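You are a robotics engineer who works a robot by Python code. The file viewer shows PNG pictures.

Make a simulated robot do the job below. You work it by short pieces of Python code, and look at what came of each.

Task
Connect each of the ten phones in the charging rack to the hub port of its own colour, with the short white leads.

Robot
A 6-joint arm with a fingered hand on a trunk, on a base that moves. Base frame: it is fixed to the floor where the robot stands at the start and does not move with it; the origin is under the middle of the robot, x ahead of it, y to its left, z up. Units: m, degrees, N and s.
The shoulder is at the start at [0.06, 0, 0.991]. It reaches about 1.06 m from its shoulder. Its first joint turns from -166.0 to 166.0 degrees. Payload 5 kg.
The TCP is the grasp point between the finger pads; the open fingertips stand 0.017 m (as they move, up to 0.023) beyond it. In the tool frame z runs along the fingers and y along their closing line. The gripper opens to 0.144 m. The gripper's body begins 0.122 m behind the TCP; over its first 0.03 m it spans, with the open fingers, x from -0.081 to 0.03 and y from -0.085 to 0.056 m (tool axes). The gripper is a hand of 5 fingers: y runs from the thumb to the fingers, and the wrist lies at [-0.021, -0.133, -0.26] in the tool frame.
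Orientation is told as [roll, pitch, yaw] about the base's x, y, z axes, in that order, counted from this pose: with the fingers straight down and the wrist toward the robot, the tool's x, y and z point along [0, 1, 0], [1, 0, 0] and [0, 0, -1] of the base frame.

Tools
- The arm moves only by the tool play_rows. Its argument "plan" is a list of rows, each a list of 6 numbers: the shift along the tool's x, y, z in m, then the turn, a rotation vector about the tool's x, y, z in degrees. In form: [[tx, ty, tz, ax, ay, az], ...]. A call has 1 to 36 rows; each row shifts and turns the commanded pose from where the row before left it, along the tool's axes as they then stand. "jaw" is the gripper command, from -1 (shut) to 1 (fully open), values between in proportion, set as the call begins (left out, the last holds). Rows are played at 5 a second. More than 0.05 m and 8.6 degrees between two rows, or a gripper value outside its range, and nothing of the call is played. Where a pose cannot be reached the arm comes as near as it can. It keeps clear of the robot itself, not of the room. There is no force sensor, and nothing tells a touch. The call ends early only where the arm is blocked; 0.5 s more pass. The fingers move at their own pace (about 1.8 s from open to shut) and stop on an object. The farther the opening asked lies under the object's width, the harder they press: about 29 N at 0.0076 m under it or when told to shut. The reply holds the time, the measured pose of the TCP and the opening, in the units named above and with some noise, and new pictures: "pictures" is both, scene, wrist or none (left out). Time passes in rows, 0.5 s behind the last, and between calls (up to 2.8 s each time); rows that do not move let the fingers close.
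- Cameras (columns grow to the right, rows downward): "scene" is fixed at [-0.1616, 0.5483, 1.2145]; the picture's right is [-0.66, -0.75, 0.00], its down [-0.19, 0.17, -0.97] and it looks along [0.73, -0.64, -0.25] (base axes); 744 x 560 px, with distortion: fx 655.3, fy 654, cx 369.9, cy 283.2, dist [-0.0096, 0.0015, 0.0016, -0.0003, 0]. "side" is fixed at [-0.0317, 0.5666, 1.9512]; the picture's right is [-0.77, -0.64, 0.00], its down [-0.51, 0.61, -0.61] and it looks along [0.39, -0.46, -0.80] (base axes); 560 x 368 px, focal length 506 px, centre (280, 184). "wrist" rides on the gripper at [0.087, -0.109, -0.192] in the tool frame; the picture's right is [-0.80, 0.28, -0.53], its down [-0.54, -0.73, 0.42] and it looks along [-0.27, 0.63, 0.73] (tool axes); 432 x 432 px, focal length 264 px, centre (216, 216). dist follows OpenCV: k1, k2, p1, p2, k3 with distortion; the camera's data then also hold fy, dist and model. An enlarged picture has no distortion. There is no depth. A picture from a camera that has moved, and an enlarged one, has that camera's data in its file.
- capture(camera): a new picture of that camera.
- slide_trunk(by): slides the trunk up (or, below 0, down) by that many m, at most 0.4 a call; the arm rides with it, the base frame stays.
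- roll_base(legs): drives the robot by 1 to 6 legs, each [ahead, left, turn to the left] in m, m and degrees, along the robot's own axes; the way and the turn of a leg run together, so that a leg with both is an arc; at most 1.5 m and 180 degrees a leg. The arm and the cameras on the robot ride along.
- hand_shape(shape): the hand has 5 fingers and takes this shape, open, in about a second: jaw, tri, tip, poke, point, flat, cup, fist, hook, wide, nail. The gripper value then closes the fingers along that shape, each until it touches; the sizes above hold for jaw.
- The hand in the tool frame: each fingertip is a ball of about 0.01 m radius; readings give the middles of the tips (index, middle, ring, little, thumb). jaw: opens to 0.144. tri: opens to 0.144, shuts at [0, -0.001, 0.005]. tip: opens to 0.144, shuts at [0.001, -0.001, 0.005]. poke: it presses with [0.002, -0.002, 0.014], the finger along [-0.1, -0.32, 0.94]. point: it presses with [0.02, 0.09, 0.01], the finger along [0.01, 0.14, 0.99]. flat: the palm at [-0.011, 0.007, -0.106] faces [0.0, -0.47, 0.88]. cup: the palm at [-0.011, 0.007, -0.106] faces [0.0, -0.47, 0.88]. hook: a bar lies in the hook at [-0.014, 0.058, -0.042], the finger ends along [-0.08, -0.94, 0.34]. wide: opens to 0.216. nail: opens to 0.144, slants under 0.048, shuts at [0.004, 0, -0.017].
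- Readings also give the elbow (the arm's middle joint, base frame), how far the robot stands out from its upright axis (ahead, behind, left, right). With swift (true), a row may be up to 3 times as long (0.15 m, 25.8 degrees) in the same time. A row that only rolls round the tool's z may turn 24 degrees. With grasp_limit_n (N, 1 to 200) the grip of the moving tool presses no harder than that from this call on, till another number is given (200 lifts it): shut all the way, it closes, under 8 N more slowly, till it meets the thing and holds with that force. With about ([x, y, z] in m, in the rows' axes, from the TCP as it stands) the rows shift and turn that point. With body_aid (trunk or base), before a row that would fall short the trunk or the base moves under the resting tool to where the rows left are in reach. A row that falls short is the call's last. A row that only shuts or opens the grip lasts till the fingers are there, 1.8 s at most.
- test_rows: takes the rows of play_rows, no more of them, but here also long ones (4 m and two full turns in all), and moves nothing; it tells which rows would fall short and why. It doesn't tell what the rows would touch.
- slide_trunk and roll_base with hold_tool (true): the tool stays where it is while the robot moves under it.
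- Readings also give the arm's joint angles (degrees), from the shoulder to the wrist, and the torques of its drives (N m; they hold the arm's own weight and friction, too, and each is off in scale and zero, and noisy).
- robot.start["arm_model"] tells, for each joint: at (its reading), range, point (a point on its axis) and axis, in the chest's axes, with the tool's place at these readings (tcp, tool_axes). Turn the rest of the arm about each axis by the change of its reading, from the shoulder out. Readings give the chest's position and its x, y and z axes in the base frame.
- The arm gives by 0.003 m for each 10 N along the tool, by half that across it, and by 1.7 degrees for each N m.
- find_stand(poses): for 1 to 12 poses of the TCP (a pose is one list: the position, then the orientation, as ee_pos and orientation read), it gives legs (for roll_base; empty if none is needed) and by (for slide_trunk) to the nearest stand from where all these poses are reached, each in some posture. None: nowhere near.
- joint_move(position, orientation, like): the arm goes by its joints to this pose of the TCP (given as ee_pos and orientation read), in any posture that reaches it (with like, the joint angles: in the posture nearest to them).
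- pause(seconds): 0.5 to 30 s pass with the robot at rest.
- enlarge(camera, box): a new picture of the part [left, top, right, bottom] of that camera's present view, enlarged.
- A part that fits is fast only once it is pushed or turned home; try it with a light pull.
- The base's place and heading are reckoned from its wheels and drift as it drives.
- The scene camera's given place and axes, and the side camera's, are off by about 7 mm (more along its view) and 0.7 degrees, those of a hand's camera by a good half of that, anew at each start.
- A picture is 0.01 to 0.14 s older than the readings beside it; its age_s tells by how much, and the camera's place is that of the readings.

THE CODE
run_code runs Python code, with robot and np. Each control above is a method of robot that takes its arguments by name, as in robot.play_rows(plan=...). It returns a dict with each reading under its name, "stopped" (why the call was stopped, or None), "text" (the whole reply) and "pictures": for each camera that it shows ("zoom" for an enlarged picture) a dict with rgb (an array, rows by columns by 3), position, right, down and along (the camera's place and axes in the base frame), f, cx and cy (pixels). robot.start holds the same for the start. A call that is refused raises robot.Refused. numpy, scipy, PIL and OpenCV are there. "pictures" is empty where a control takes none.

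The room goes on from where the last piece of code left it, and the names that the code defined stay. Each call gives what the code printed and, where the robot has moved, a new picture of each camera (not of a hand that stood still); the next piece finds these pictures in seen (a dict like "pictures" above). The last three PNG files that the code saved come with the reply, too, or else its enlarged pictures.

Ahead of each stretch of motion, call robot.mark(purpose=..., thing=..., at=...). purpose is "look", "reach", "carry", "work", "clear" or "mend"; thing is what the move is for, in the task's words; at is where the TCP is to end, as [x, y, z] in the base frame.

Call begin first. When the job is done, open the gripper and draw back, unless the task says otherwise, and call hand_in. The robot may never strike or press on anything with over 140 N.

Request:
begin()

```text
The code runs in /workdir/runs/start0.
clock: 0.0
ee_pos: [0.422, -0.2325, 1.2184]
orientation: [0.1, -0.1, 0.0]
opening: 0.1435
shape: jaw
fingertips: [[0.0086, 0.0806, 0.0053], [-0.0172, 0.0819, 0.0061], [-0.0389, 0.0829, -0.0003], [-0.0604, 0.0794, -0.0261], [0.0011, -0.0836, 0.0033]]
joint angles: [48.0, -13.9, 0.0, 90.3, -0.8, 93.6, -75.6]
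joint torques: [1.14, -12.55, 0.14, -18.48, 1.63, -0.4, 0.05]
elbow: [0.03, 0.0349, 1.3385]
trunk travel left (down, up): [-0.4, 0.19]
robot x, y, heading: [0.0019, 0.0035, 0.0]
stands out: [0.531, 0.319, 0.319, 0.322]
chest position: [0.0002, 0.0003, 0.9907]
chest axes: [[1.0, 0.0, -0.0002], [0.0, 1.0, 0.0001], [0.0002, -0.0001, 1.0]]
at 0 s; pictures: scene, wrist, side
```

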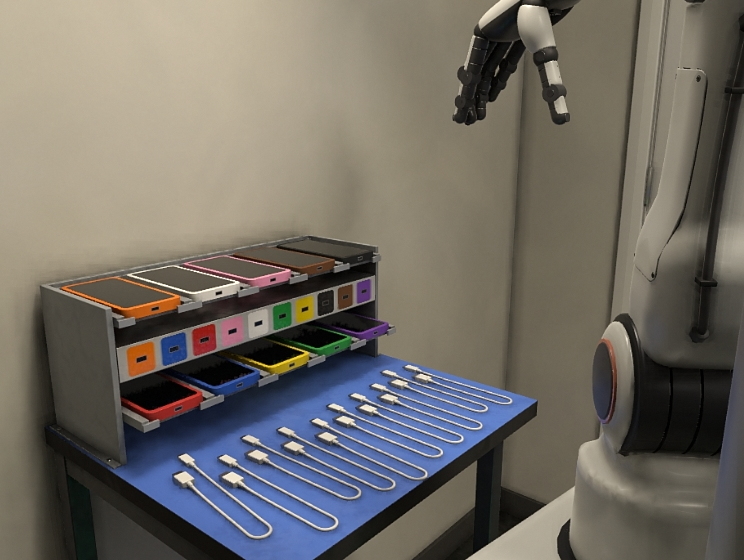

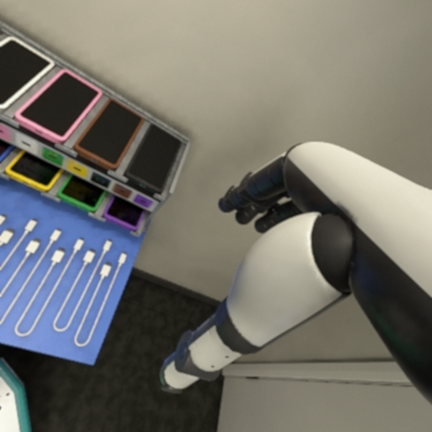

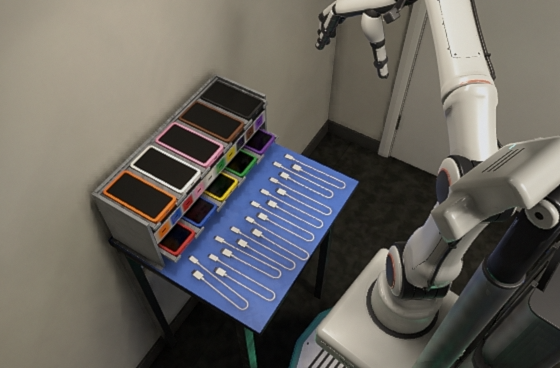

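```python
import json, os
from PIL import Image
print(robot.start.keys())
for k,v in robot.start.items():
    if k!='pictures' and k!='text': print(k, v)
for k,v in robot.start['pictures'].items():
    print(k, {a:(b if a!='rgb' else b.shape) for a,b in v.items()})
z1=robot.enlarge(camera='scene', box=[30,220,410,500])
print(z1['text'])
print({a:(b if a!='rgb' else b.shape) for a,b in z1['pictures']['zoom'].items()})
z2=robot.enlarge(camera='scene', box=[150,350,530,560])
z3=robot.enlarge(camera='side', box=[80,60,370,340])
print(os.getcwd(), os.listdir('.'))
```

```text
dict_keys(['stopped', 'text', 'clock', 'ee_pos', 'orientation', 'opening', 'shape', 'fingertips', 'joint angles', 'joint torques', 'elbow', 'trunk travel left (down, up)', 'robot x, y, heading', 'stands out', 'chest position', 'chest axes', 'pictures', 'arm_model'])
stopped None
clock 0.0
ee_pos [0.422, -0.2325, 1.2184]
orientation [0.1, -0.1, 0.0]
opening 0.1435
shape jaw
fingertips [[0.0086, 0.0806, 0.0053], [-0.0172, 0.0819, 0.0061], [-0.0389, 0.0829, -0.0003], [-0.0604, 0.0794, -0.0261], [0.0011, -0.0836, 0.0033]]
joint angles [48.0, -13.9, 0.0, 90.3, -0.8, 93.6, -75.6]
joint torques [1.14, -12.55, 0.14, -18.48, 1.63, -0.4, 0.05]
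elbow [0.03, 0.0349, 1.3385]
trunk travel left (down, up) [-0.4, 0.19]
robot x, y, heading [0.0019, 0.0035, 0.0]
stands out [0.531, 0.319, 0.319, 0.322]
chest position [0.0002, 0.0003, 0.9907]
chest axes [[1.0, 0.0, -0.0002], [0.0, 1.0, 0.0001], [0.0002, -0.0001, 1.0]]
arm_model {'at': [48.01, -13.88, 0.0, 90.28, -0.84, 93.57, -75.57], 'range': [[-164.0, 164.0], [-84.0, 118.0], [0.0, 0.0], [2.0, 147.0], [-164.0, 164.0], [-164.0, 164.0], [-172.0, 172.0]], 'point': [[0.0598, 0.0001, -0.1714], [0.0598, 0.0001, 0.0003], [0.0428, 0.019, 0.1033], [0.0284, 0.0349, 0.353], [0.1076, -0.053, 0.422], [0.289, -0.2546, 0.4877], [0.3311, -0.2546, 0.4318]], 'axis': [[0.0002, -0.0001, -1.0], [0.7433, 0.669, 0.0001], [0.0, 0.0, 0.0], [0.7433, 0.669, 0.0001], [0.6502, -0.7224, 0.2354], [0.9708, 0.2157, 0.1055], [0.602, -0.0001, -0.7985]], 'slides': [False, False, False, False, False, False, False], 'tcp': [0.4223, -0.2333, 0.2275], 'tool_axes': [[0.0001, 1.0, -0.0001], [1.0, -0.0001, 0.0002], [0.0002, -0.0001, -1.0]]}
scene {'position': array([-0.1616,  0.5483,  1.2145]), 'right': array([-0.6628, -0.7488,  0.    ]), 'down': array([-0.1865,  0.165 , -0.9685]), 'along': array([ 0.7252, -0.6419, -0.249 ]), 'f': 655.3, 'cx': 369.9, 'cy': 283.2, 'fy': 654.0, 'dist': array([-0.0096,  0.0015,  0.0016, -0.0003,  0.    ]), 'model': 'radial', 'age_s': 0.121, 'rgb': (560, 744, 3)}
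wrist {'position': array([ 0.3141, -0.148 ,  1.4097]), 'right': array([ 0.2847, -0.7969,  0.5327]), 'down': array([-0.7257, -0.5423, -0.4234]), 'along': array([ 0.6264, -0.266 , -0.7327]), 'f': 264.5, 'cx': 216.0, 'cy': 216.0, 'age_s': 0.098, 'rgb': (432, 432, 3)}
side {'position': array([-0.0317,  0.5666,  1.9512]), 'right': array([-0.7679, -0.6405,  0.    ]), 'down': array([-0.5099,  0.6113, -0.6052]), 'along': array([ 0.3876, -0.4647, -0.7961]), 'f': 505.5, 'cx': 280.0, 'cy': 184.0, 'age_s': 0.103, 'rgb': (368, 560, 3)}
1.95 times; it has an f, cx and cy of its own
{'position': array([-0.1616,  0.5483,  1.2145]), 'right': array([-0.6628, -0.7488,  0.    ]), 'down': array([-0.1865,  0.165 , -0.9685]), 'along': array([ 0.7252, -0.6419, -0.249 ]), 'f': 1280.0, 'cx': 665.5, 'cy': 132.2, 'age_s': 0.121, 'rgb': (564, 744, 3)}
/workdir/runs/start0 ['now.json', '.link', '.new', '.mark', '.shown', 'printed.txt', 'pics']
at 0 s; pictures: 002_zoom.png, 003_zoom.png, 004_zoom.png
```

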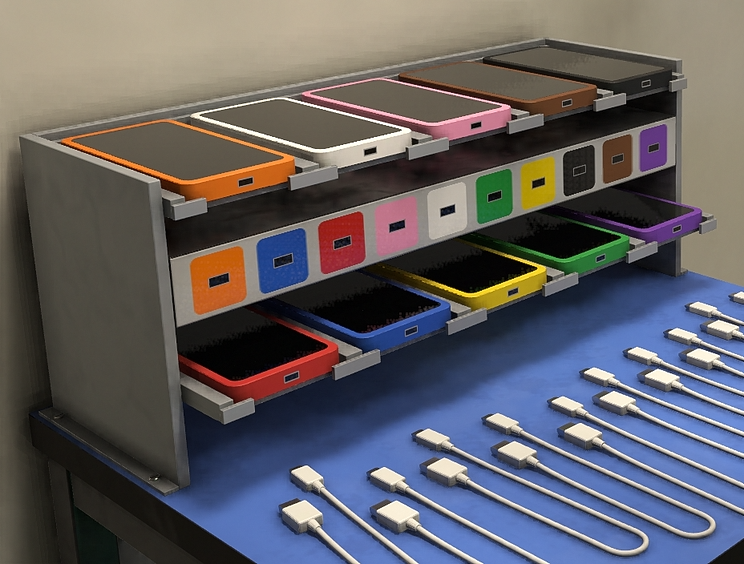

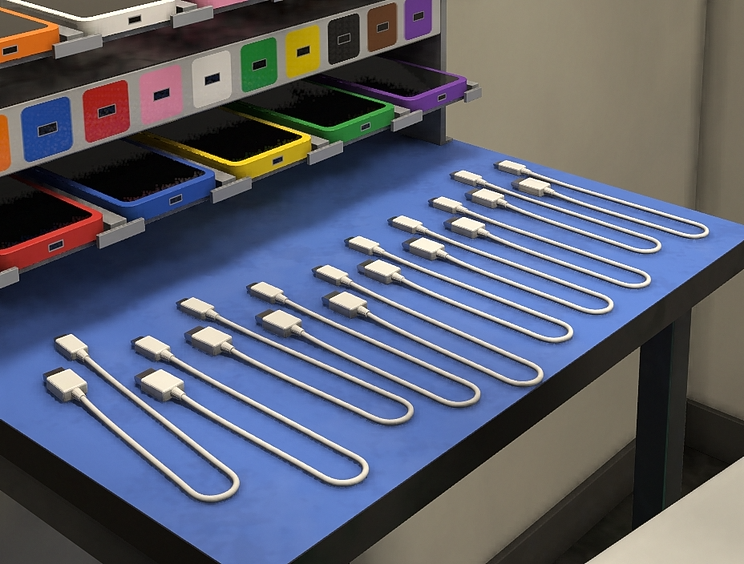

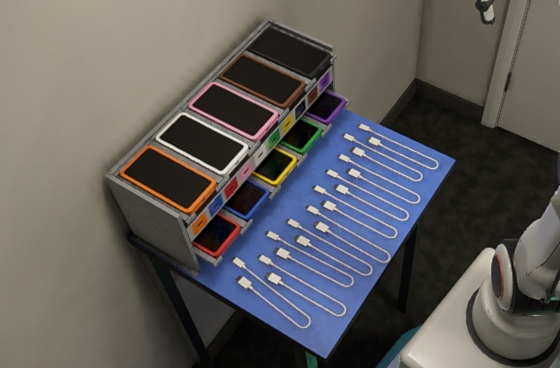

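```python
z=robot.enlarge(camera='scene', box=[160,440,280,530])
print(z['text'])
z=robot.enlarge(camera='scene', box=[110,325,230,415])
z=robot.enlarge(camera='scene', box=[100,270,220,360])
```

```text
6.19 times; it has an f, cx and cy of its own
at 0 s; pictures: 005_zoom.png, 006_zoom.png, 007_zoom.png
```

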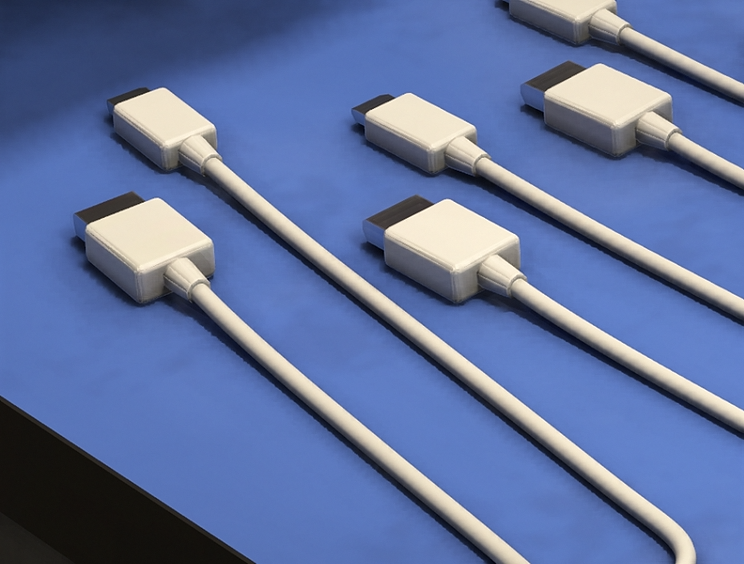

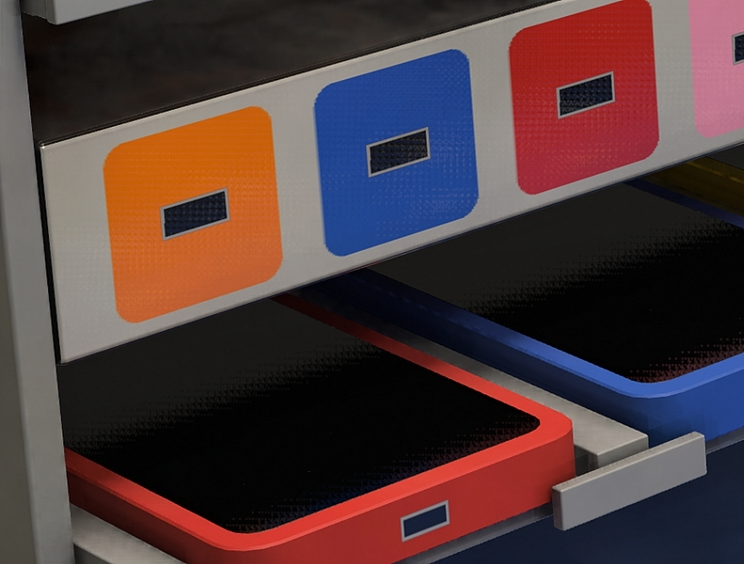

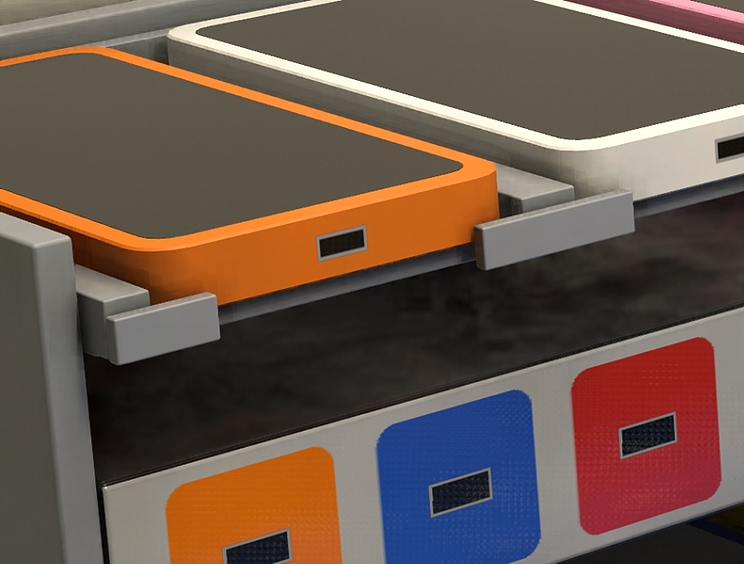

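```python
import cv2
from scipy.spatial.transform import Rotation as Rot
from scipy.optimize import least_squares
np.set_printoptions(precision=4, suppress=True, linewidth=160)
def camR(c):
    R=np.array([c['right'],c['down'],c['along']],float)
    u,s,vt=np.linalg.svd(R); return u@vt
def zoom(cam, box):
    return robot.enlarge(camera=cam, box=[int(b) for b in box])['pictures']['zoom']
def mosaic(cam, box, S=6):
    # sharp undistorted mosaic; returns dict with rgb,f,cx,cy
    base=robot.start['pictures'][cam]
    H,W=base['rgb'].shape[:2]
    tw,th=W//6,H//6
    f=base['f']*S; cx=(base['cx']-box[0])*S; cy=(base['cy']-box[1])*S
    ow,oh=int((box[2]-box[0])*S),int((box[3]-box[1])*S)
    acc=np.zeros((oh,ow,3),np.float32); wt=np.zeros((oh,ow),np.float32)
    nx=max(1,int(np.ceil((box[2]-box[0]-6)/(tw-6)))); ny=max(1,int(np.ceil((box[3]-box[1]-6)/(th-6))))
    for x in np.linspace(box[0],max(box[0],box[2]-tw),nx):
        for y in np.linspace(box[1],max(box[1],box[3]-th),ny):
            x0=min(int(round(x)),W-tw); y0=min(int(round(y)),H-th)
            z=zoom(cam,[x0,y0,x0+tw,y0+th])
            s=f/z['f']
            M=np.array([[s,0,cx-0.5-s*(z['cx']-0.5)],[0,s,cy-0.5-s*(z['cy']-0.5)]])
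            im=z['rgb'].astype(np.float32)
            m=np.zeros(im.shape[:2],np.float32); m[2:-2,2:-2]=1
            w=cv2.warpAffine(m,M,(ow,oh)); acc+=cv2.warpAffine(im,M,(ow,oh),flags=cv2.INTER_CUBIC)*w[...,None]; wt+=w
    out=dict(z); out.update(rgb=np.clip(acc/np.maximum(wt,1e-3)[...,None],0,255).astype(np.uint8),f=f,cx=cx,cy=cy)
    return out
import time
t=time.time()
MS=mosaic('scene',[30,220,550,560]); print(time.time()-t)
MD=mosaic('side',[80,60,370,345]); print(time.time()-t)
os.makedirs('/workdir/w',exist_ok=True)
Image.fromarray(MS['rgb']).save('/workdir/w/MS.png'); Image.fromarray(MD['rgb']).save('/workdir/w/MD.png')
Image.fromarray(MD['rgb']).save('MD.png')
print(MS['rgb'].shape, MD['rgb'].shape)
```

```text
39.54686212539673
58.71402359008789
(2040, 3120, 3) (1710, 1740, 3)
at 0 s; pictures: MD.png, MD.png
```

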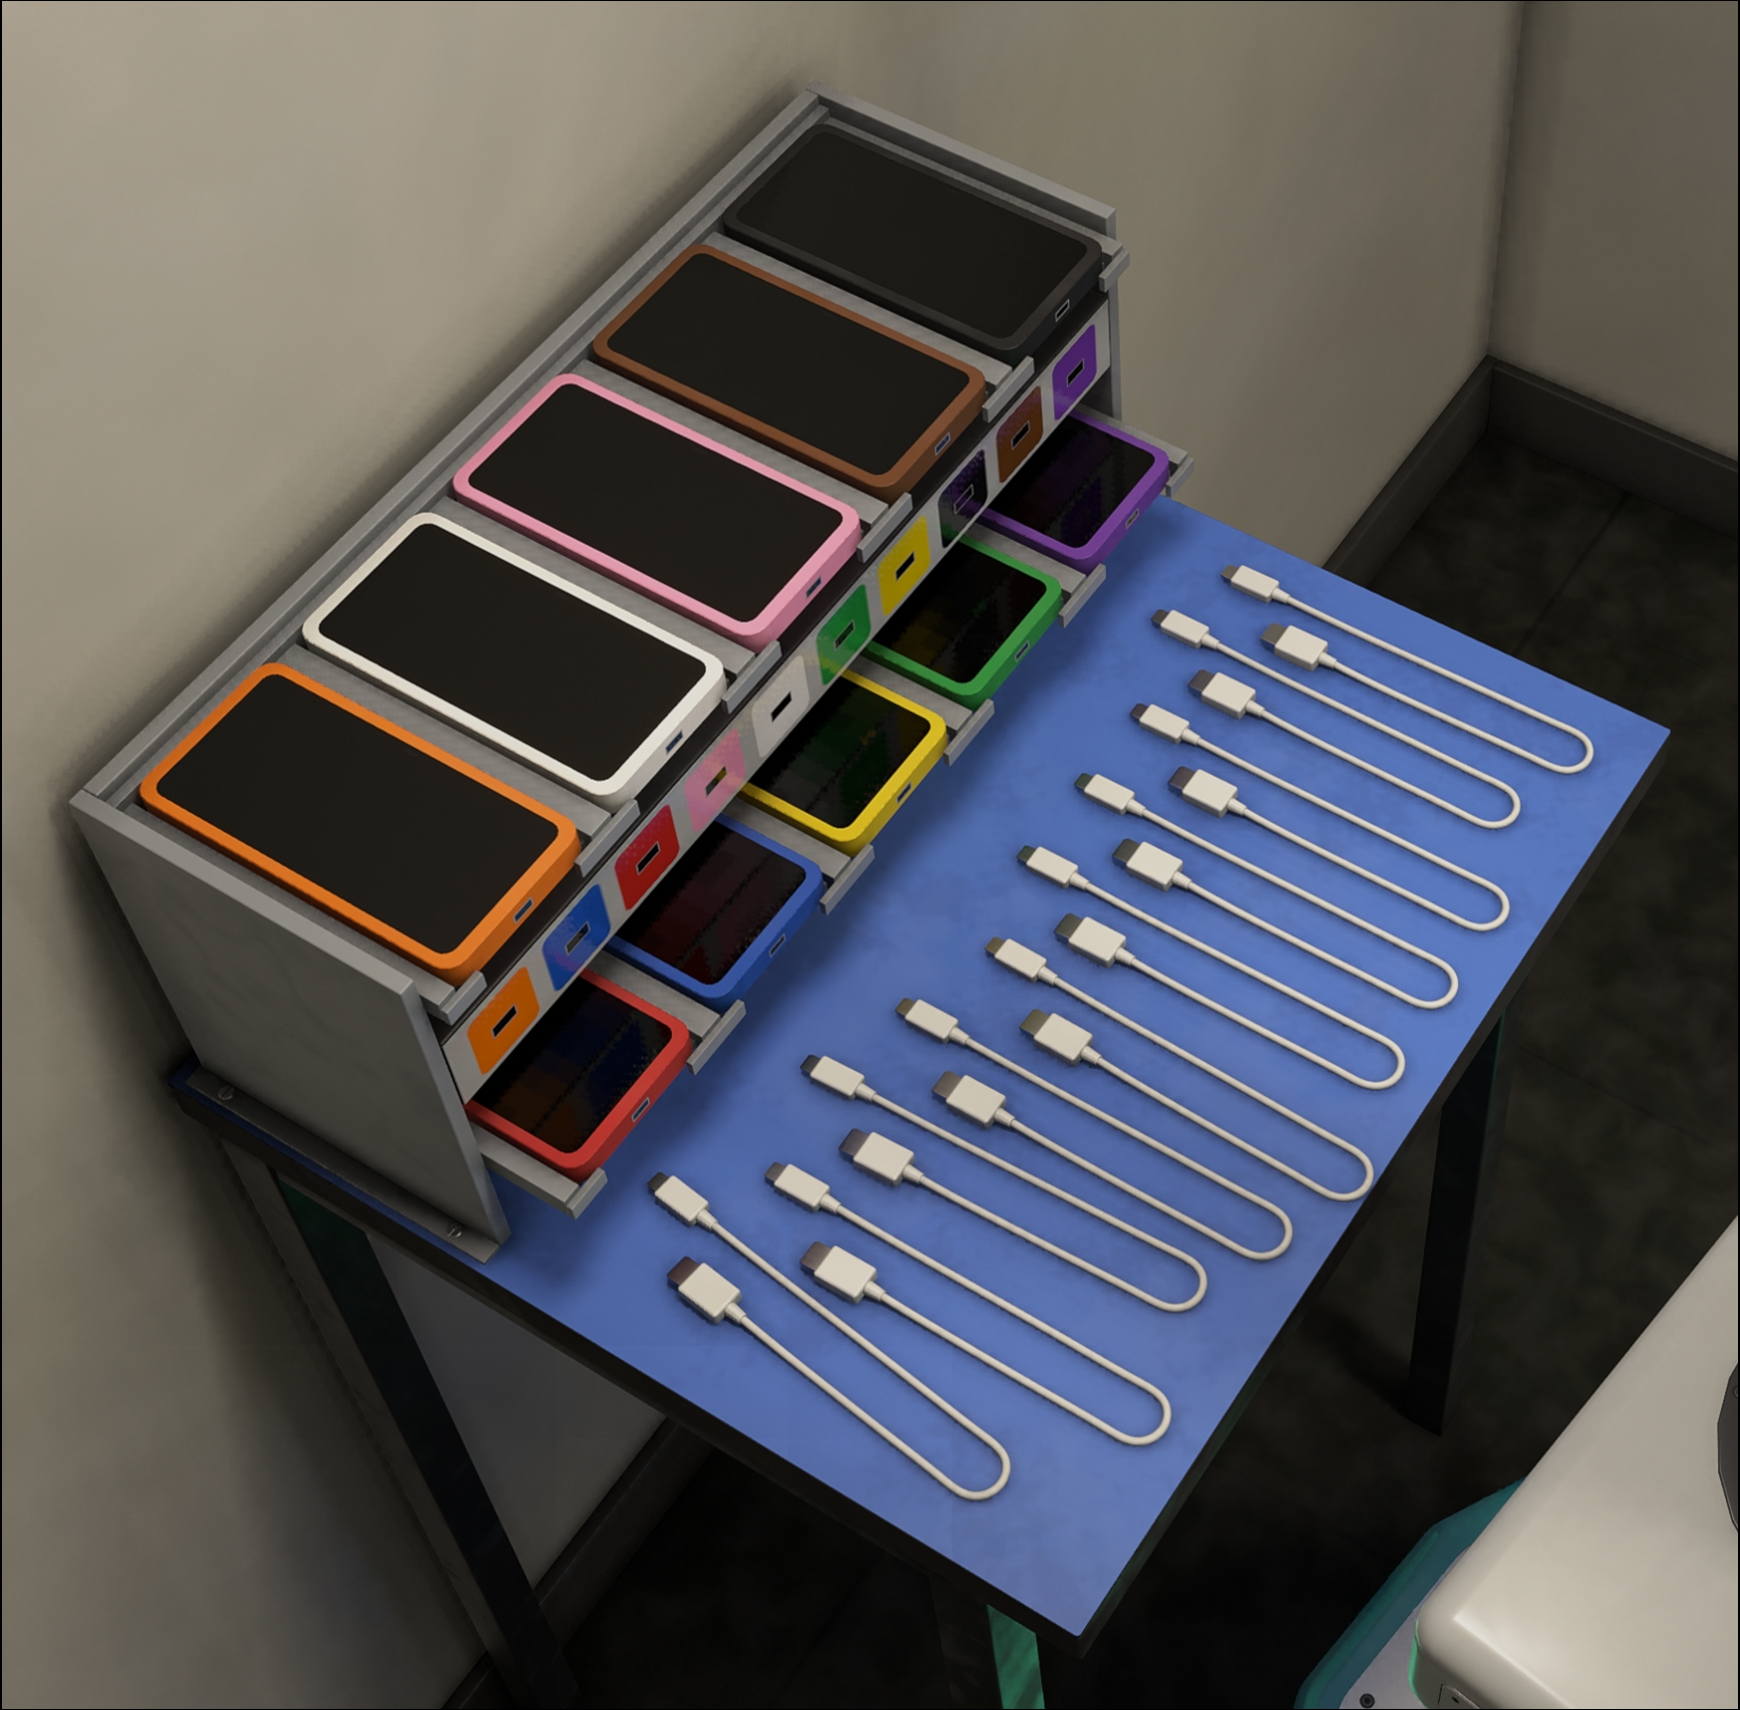

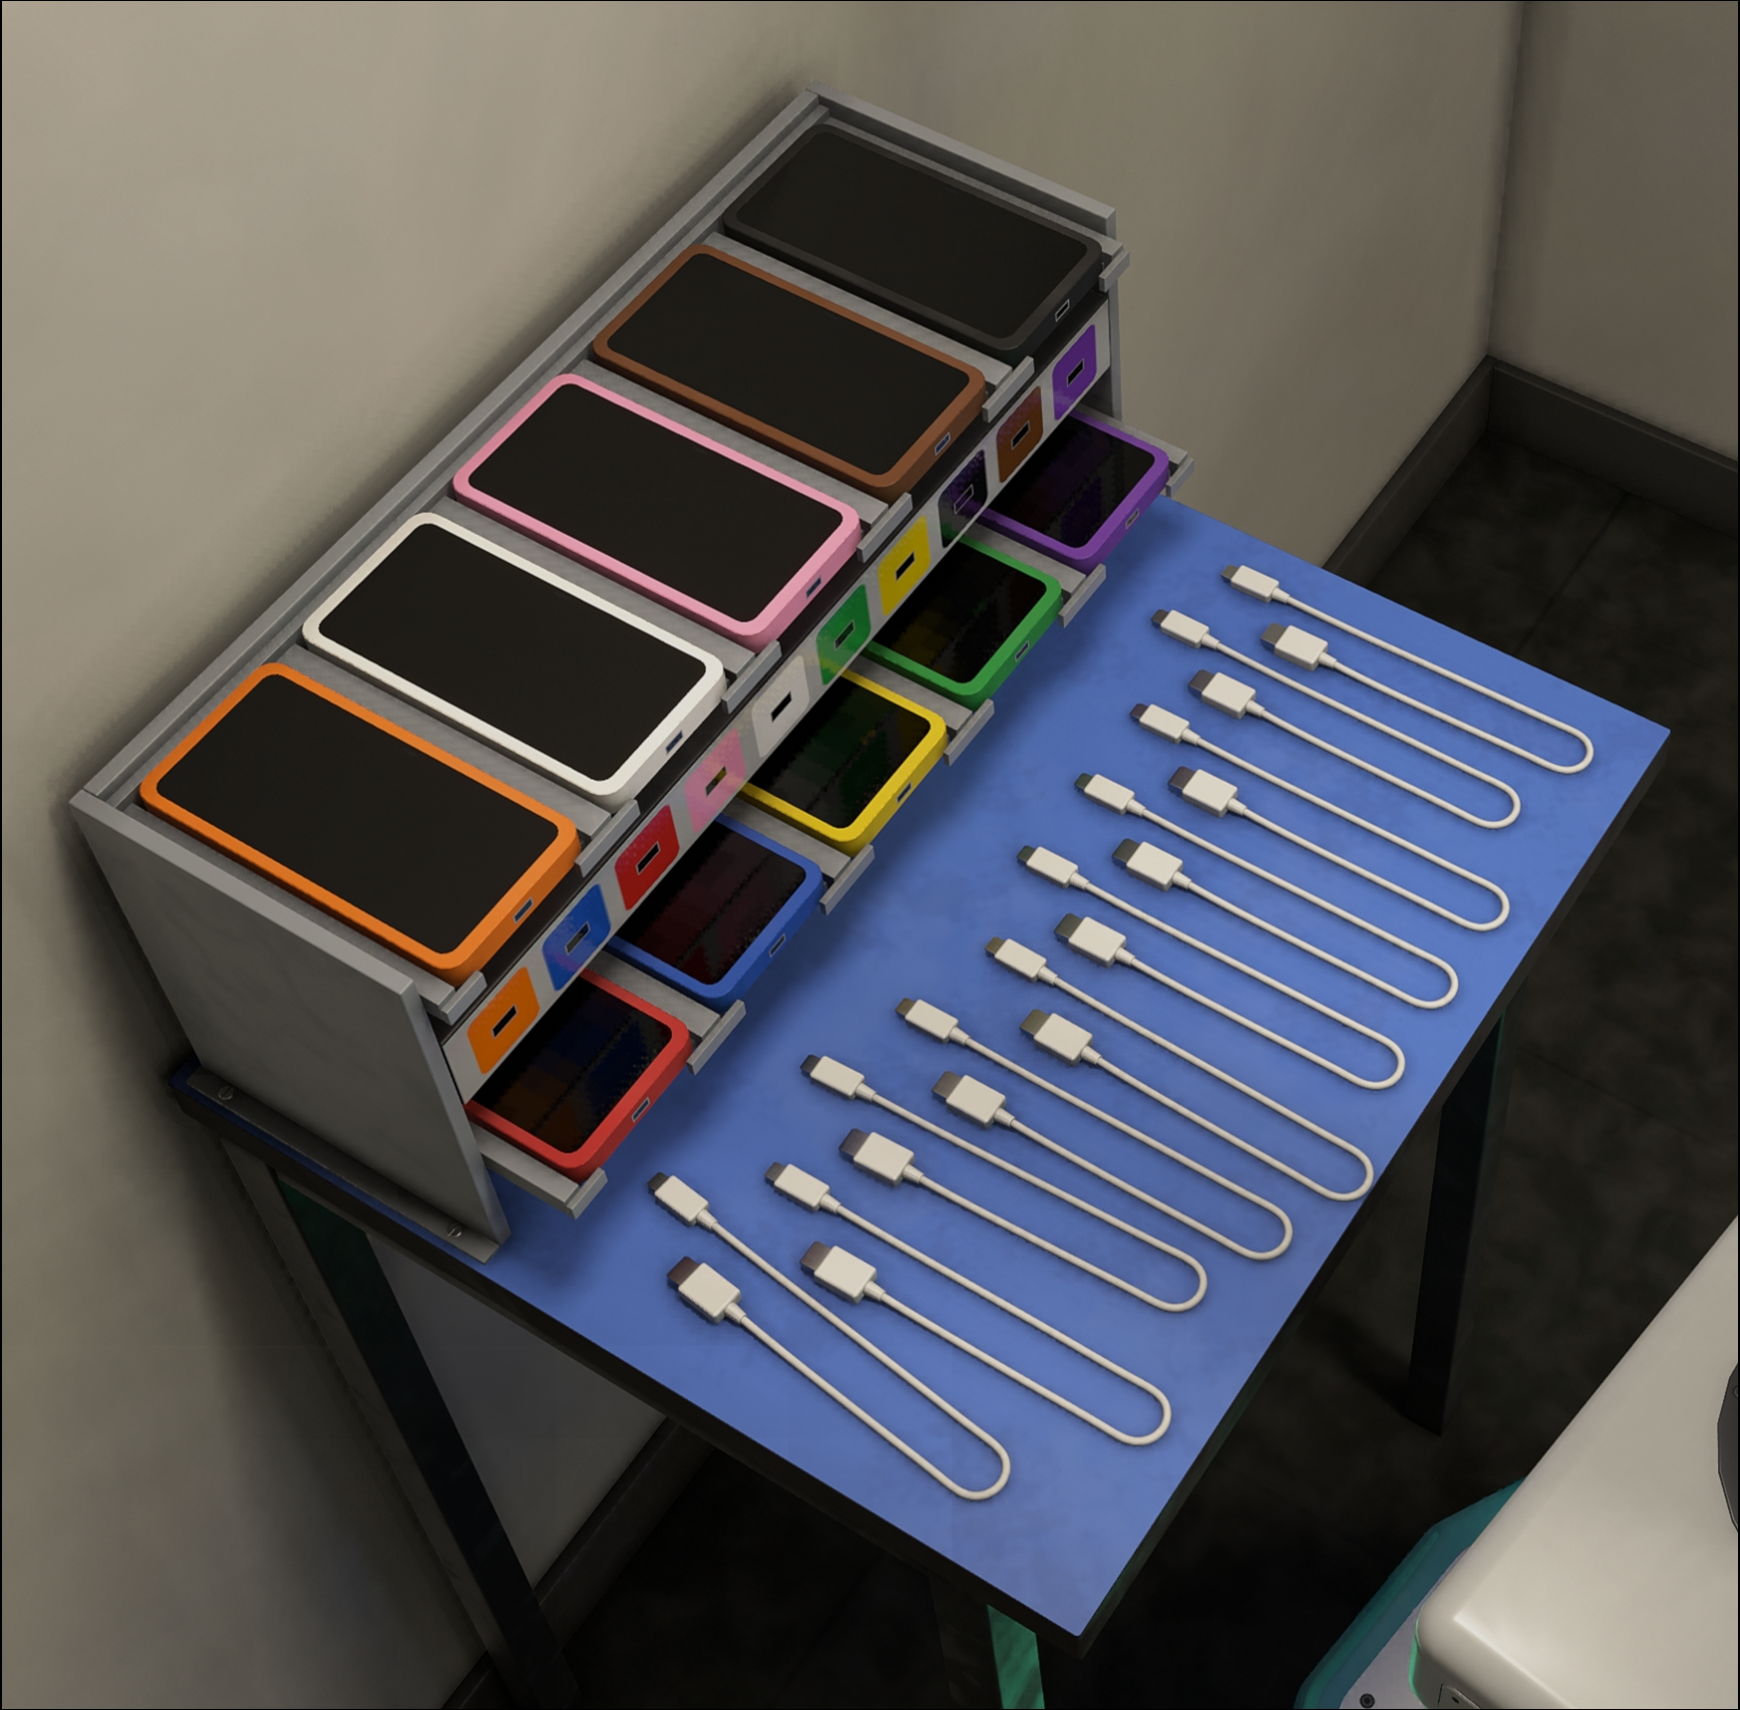

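```python
def mosaic_w(box,S=6):
    return mosaic('wrist',box,S)
MW0=mosaic('wrist',[0,60,200,360])
Image.fromarray(MW0['rgb']).save('MW0.png')
Image.fromarray(MS['rgb'][0:1500,0:2300]).save('MS1.png')
print({k:v for k,v in MW0.items() if k!='rgb'})
```

```text
{'position': array([ 0.3141, -0.148 ,  1.4097]), 'right': array([ 0.2847, -0.7969,  0.5327]), 'down': array([-0.7257, -0.5423, -0.4234]), 'along': array([ 0.6264, -0.266 , -0.7327]), 'f': 1587.0, 'cx': 1296.0, 'cy': 936.0, 'age_s': 0.098}
at 0 s; pictures: MW0.png
```

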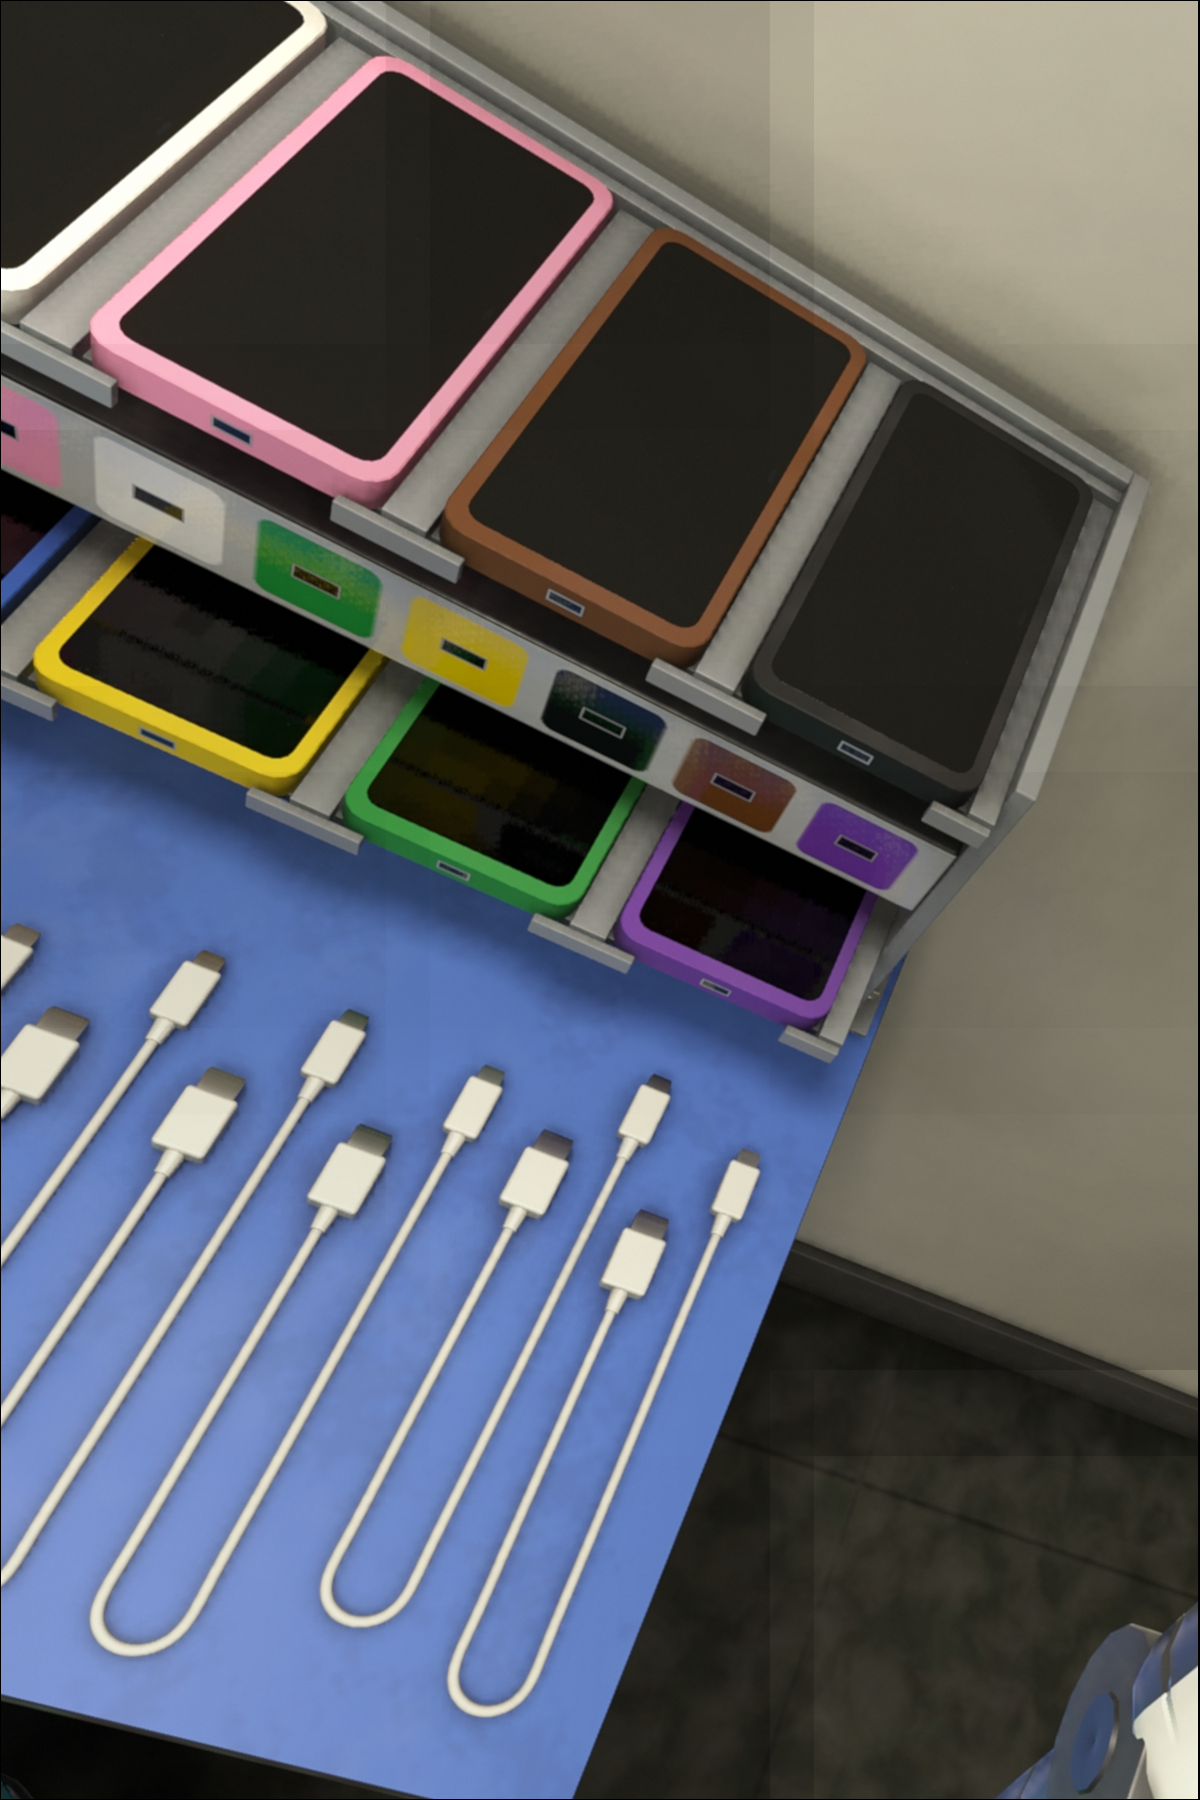

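View /workdir/runs/start0/MS1.png

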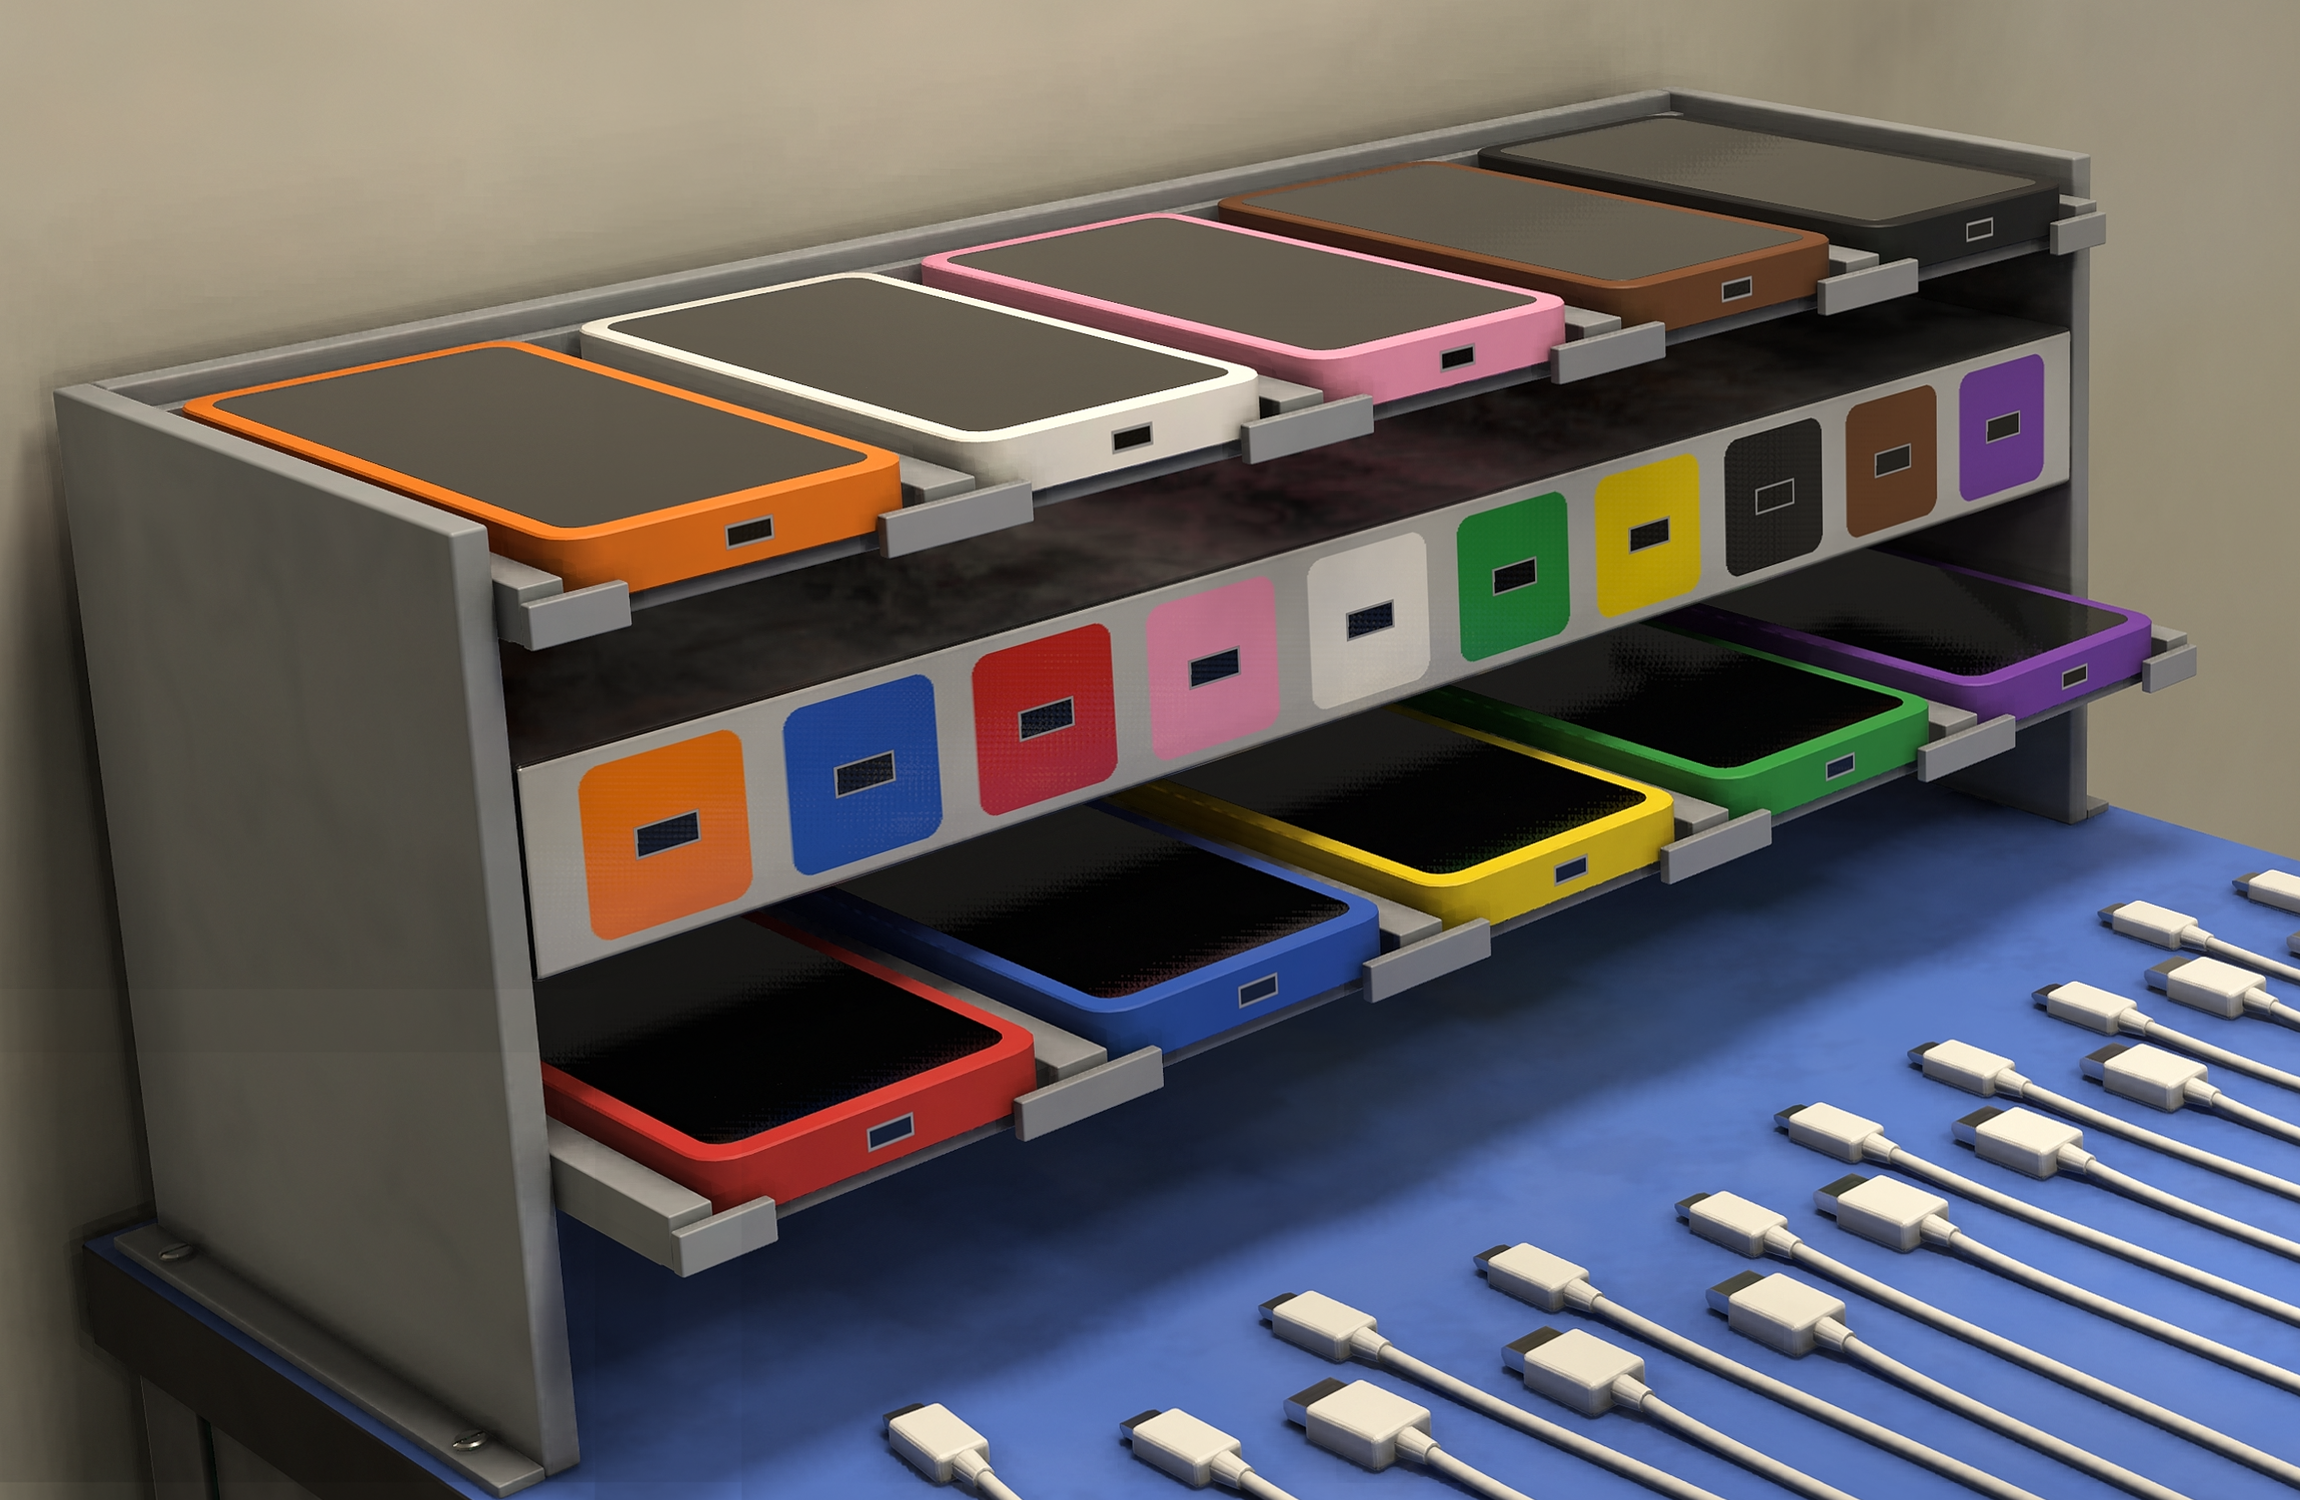

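```python
TOP=['orange','white','pink','brown','black']; BOT=['red','blue','yellow','green','purple']
HUB=['orange','blue','red','pink','white','green','yellow','black','brown','purple']
oS={};oD={};oW={}
for n,p in zip(TOP,[(749,531),(1132,438),(1457,357),(1736,289),(1979,229)]): oS['P'+n]=p
for n,p in zip(HUB,[(667,834),(864,774),(1046,719),(1214,667),(1370,620),(1514,576),(1649,535),(1774,496),(1892,460),(2003,426)]): oS['H'+n]=p
for n,p in zip(BOT,[(890,1132),(1258,990),(1571,869),(1840,767),(2074,676)]): oS['P'+n]=p
for n,p in zip(TOP,[(523,910),(674,741),(814,586),(942,443),(1062,310)]): oD['P'+n]=p
for n,p in zip(HUB,[(504,1018),(578,937),(649,858),(717,781),(782,707),(845,635),(905,566),(964,499),(1020,435),(1075,372)]): oD['H'+n]=p
for n,p in zip(BOT,[(641,1110),(777,945),(905,792),(1022,651),(1132,518)]): oD['P'+n]=p
for n,p in zip(TOP[2:],[(232,431),(565,602),(855,752)]): oW['P'+n]=p
for n,p in zip(HUB[4:],[(158,502),(316,580),(464,654),(603,723),(733,787),(856,848)]): oW['H'+n]=p
for n,p in zip(BOT[2:],[(157,739),(453,870),(715,987)]): oW['P'+n]=p
# plug body top centres (lead 0 = leftmost)
for i,p in enumerate([(709,1287),(845,1270),(883,1156),(975,1098),(1062,1035),(1096,938),(1153,863),(1209,790),(1228,692),(1300,645)]): oD['A%d'%i]=p
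for i,p in enumerate([(681,1197),(801,1184),(836,1076),(930,1018),(1019,957),(1051,864),(1107,791),(1163,721),(1184,627),(1253,581)]): oD['C%d'%i]=p
for i,p in zip([6,7,8,9],[(195,1121),(347,1177),(534,1181),(633,1262)]): oW['A%d'%i]=p
for i,p in zip([5,6,7,8,9],[(186,994),(334,1051),(473,1106),(645,1116),(736,1190)]): oW['C%d'%i]=p
oW={k:v for k,v in oW.items() if k[0]!='A'}
for i,p in zip([5,6,7,8,9],[(40,1061),(195,1121),(347,1177),(534,1181),(633,1262)]): oW['A%d'%i]=p
for i,p in zip([2,3,4,5,6,7,8],[(1369,1409),(1583,1355),(1786,1299),(1891,1200),(2026,1130),(2154,1065),(2213,977)]): oS['A%d'%i]=p
for i,p in zip([0,1,2,3,4,5,6,7,8],[(938,1429),(1186,1435),(1324,1314),(1537,1265),(1737,1213),(1834,1122),(1968,1058),(2090,999),(2153,917)]): oS['C%d'%i]=p
def mkcam(c,d=None):
    R=camR(c); p=np.array(c['position'],float)
    if d is not None:
        R=R@Rot.from_rotvec(d[3:6]).as_matrix().T; p=p+d[:3]
    return dict(R=R,p=p,f=c['f'],cx=c['cx'],cy=c['cy'],rgb=c.get('rgb'))
def proj(c,X):
    q=(np.asarray(X)-c['p'])@c['R'].T
    return np.stack([c['f']*q[...,0]/q[...,2]+c['cx']-0.5,c['f']*q[...,1]/q[...,2]+c['cy']-0.5],-1)
def ray(c,uv):
    d=np.array([(uv[0]+0.5-c['cx'])/c['f'],(uv[1]+0.5-c['cy'])/c['f'],1.0])@c['R']; return d/np.linalg.norm(d)
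def tri(obs):
    A=np.zeros((3,3));b=np.zeros(3)
    for c,uv in obs:
        d=ray(c,uv); M=np.eye(3)-np.outer(d,d); A+=M; b+=M@c['p']
    return np.linalg.solve(A,b)
def onplane(c,uv,n,p0):
    d=ray(c,uv); n=np.array(n,float); return c['p']+d*((np.array(p0)-c['p'])@n)/(d@n)
ims=[MS,MD,MW0]; obs=[oS,oD,oW]
names=[n for n in oD if sum(n in o for o in obs)>=2]
X0=np.array([tri([(mkcam(m),o[n]) for m,o in zip(ims,obs) if n in o]) for n in names])
def res(v):
    X=v[18:].reshape(-1,3); r=[]
    for k,(m,o) in enumerate(zip(ims,obs)):
        d=v[6*k:6*k+6]; c=mkcam(m,d)
        idx=[i for i,n in enumerate(names) if n in o]
        r+=list(((proj(c,X[idx])-np.array([o[names[i]] for i in idx]))/1.0).ravel())
        s=0.55 if k==2 else 1
        r+=list(d[:3]/(0.005*s))+list(d[3:]/np.radians(0.45*s))
    zs=np.array([X[i,2] for i,n in enumerate(names) if n[0]=='A']); r+=list((zs-zs.mean())/0.0003)
    zs=np.array([X[i,2] for i,n in enumerate(names) if n[0]=='H']); r+=list((zs-zs.mean())/0.0003)
    zs=np.array([X[i,2] for i,n in enumerate(names) if n[0]=='C']); r+=list((zs-zs.mean())/0.0003)
    return np.array(r)
s=least_squares(res,np.r_[np.zeros(18),X0.ravel()])
print(np.sqrt(np.mean(s.fun**2)))
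D=s.x[:18].reshape(3,6); print(D[:,:3],np.degrees(D[:,3:]))
PT=dict(zip(names,s.x[18:].reshape(-1,3)))
for n in names: print(n,PT[n])
cS=mkcam(MS,D[0]); cD=mkcam(MD,D[1]); cW0=mkcam(MW0,D[2])
```

```text
0.45670031710609676
[[ 0.0032 -0.0003 -0.0021]
 [ 0.0009  0.0018  0.0004]
 [-0.0013 -0.0004  0.0005]] [[-0.0228 -0.0347 -0.2594]
 [ 0.2667  0.1948 -0.2044]
 [ 0.0705  0.1202  0.2841]]
Porange [0.5804 0.2362 0.9863]
Pwhite [0.5943 0.1423 0.9858]
Ppink [0.6068 0.0491 0.9861]
Pbrown [ 0.6203 -0.044   0.986 ]
Pblack [ 0.6333 -0.1372  0.9861]
Horange [0.5869 0.2557 0.9248]
Hblue [0.5925 0.2104 0.925 ]
Hred [0.5984 0.1649 0.925 ]
Hpink [0.6049 0.1191 0.9251]
Hwhite [0.6115 0.0734 0.9251]
Hgreen [0.6181 0.0277 0.925 ]
Hyellow [ 0.6246 -0.0181  0.925 ]
Hblack [ 0.6312 -0.0638  0.925 ]
Hbrown [ 0.6376 -0.1093  0.9251]
Hpurple [ 0.644  -0.155   0.9251]
Pred [0.5466 0.2316 0.8655]
Pblue [0.5602 0.1379 0.8654]
Pyellow [0.573  0.0445 0.8657]
Pgreen [ 0.5865 -0.0487  0.8653]
Ppurple [ 0.5997 -0.142   0.8655]
A2 [0.4831 0.1612 0.8032]
A3 [0.4721 0.1149 0.8033]
A4 [0.4637 0.0667 0.8031]
A5 [0.4864 0.0179 0.8027]
A6 [ 0.4924 -0.0292  0.8032]
A7 [ 0.499  -0.0775  0.8032]
A8 [ 0.529  -0.1278  0.8031]
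A9 [ 0.5202 -0.1728  0.8031]
C0 [0.5367 0.2307 0.8022]
C1 [0.5013 0.1936 0.8019]
C2 [0.5268 0.145  0.8021]
C3 [0.5152 0.097  0.802 ]
C4 [0.506  0.0478 0.8019]
C5 [0.5285 0.0007 0.802 ]
C6 [ 0.5354 -0.0475  0.802 ]
C7 [ 0.5422 -0.0955  0.802 ]
C8 [ 0.5718 -0.1466  0.8019]
C9 [ 0.5637 -0.1907  0.802 ]
at 0 s; pictures: none, as the robot has not moved
```

```python
robot.mark(purpose='reach', thing='short white lead', at=[0.422,-0.2325,1.2184])
r=robot.hand_shape(shape='nail'); print(r['text'])
a=zoom('scene',[430,0,610,135]); b=zoom('side',[305,0,425,90])
```

```text
clock: 0.9
ee_pos: [0.4219, -0.2325, 1.2187]
orientation: [0.0, -0.1, -0.1]
opening: 0.1398
shape: nail
fingertips: [[0.0004, 0.0763, 0.006], [-0.013, -0.0053, -0.06], [-0.0376, -0.0095, -0.076], [-0.0522, -0.0131, -0.081], [0.0011, -0.0836, 0.0033]]
joint angles: [48.0, -13.9, 0.0, 90.3, -0.9, 93.5, -75.5]
joint torques: [1.81, -12.14, 0.15, -18.66, 1.58, -0.4, -0.06]
elbow: [0.0252, 0.0356, 1.3421]
trunk travel left (down, up): [-0.4, 0.19]
robot x, y, heading: [0.0019, 0.0035, 0.0]
stands out: [0.512, 0.319, 0.319, 0.322]
chest position: [0.0001, 0.0003, 0.9907]
chest axes: [[1.0, 0.0, -0.0001], [0.0, 1.0, 0.0001], [0.0001, -0.0001, 1.0]]
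at 1 s; pictures: scene, wrist, side, 068_zoom.png, 069_zoom.png
```

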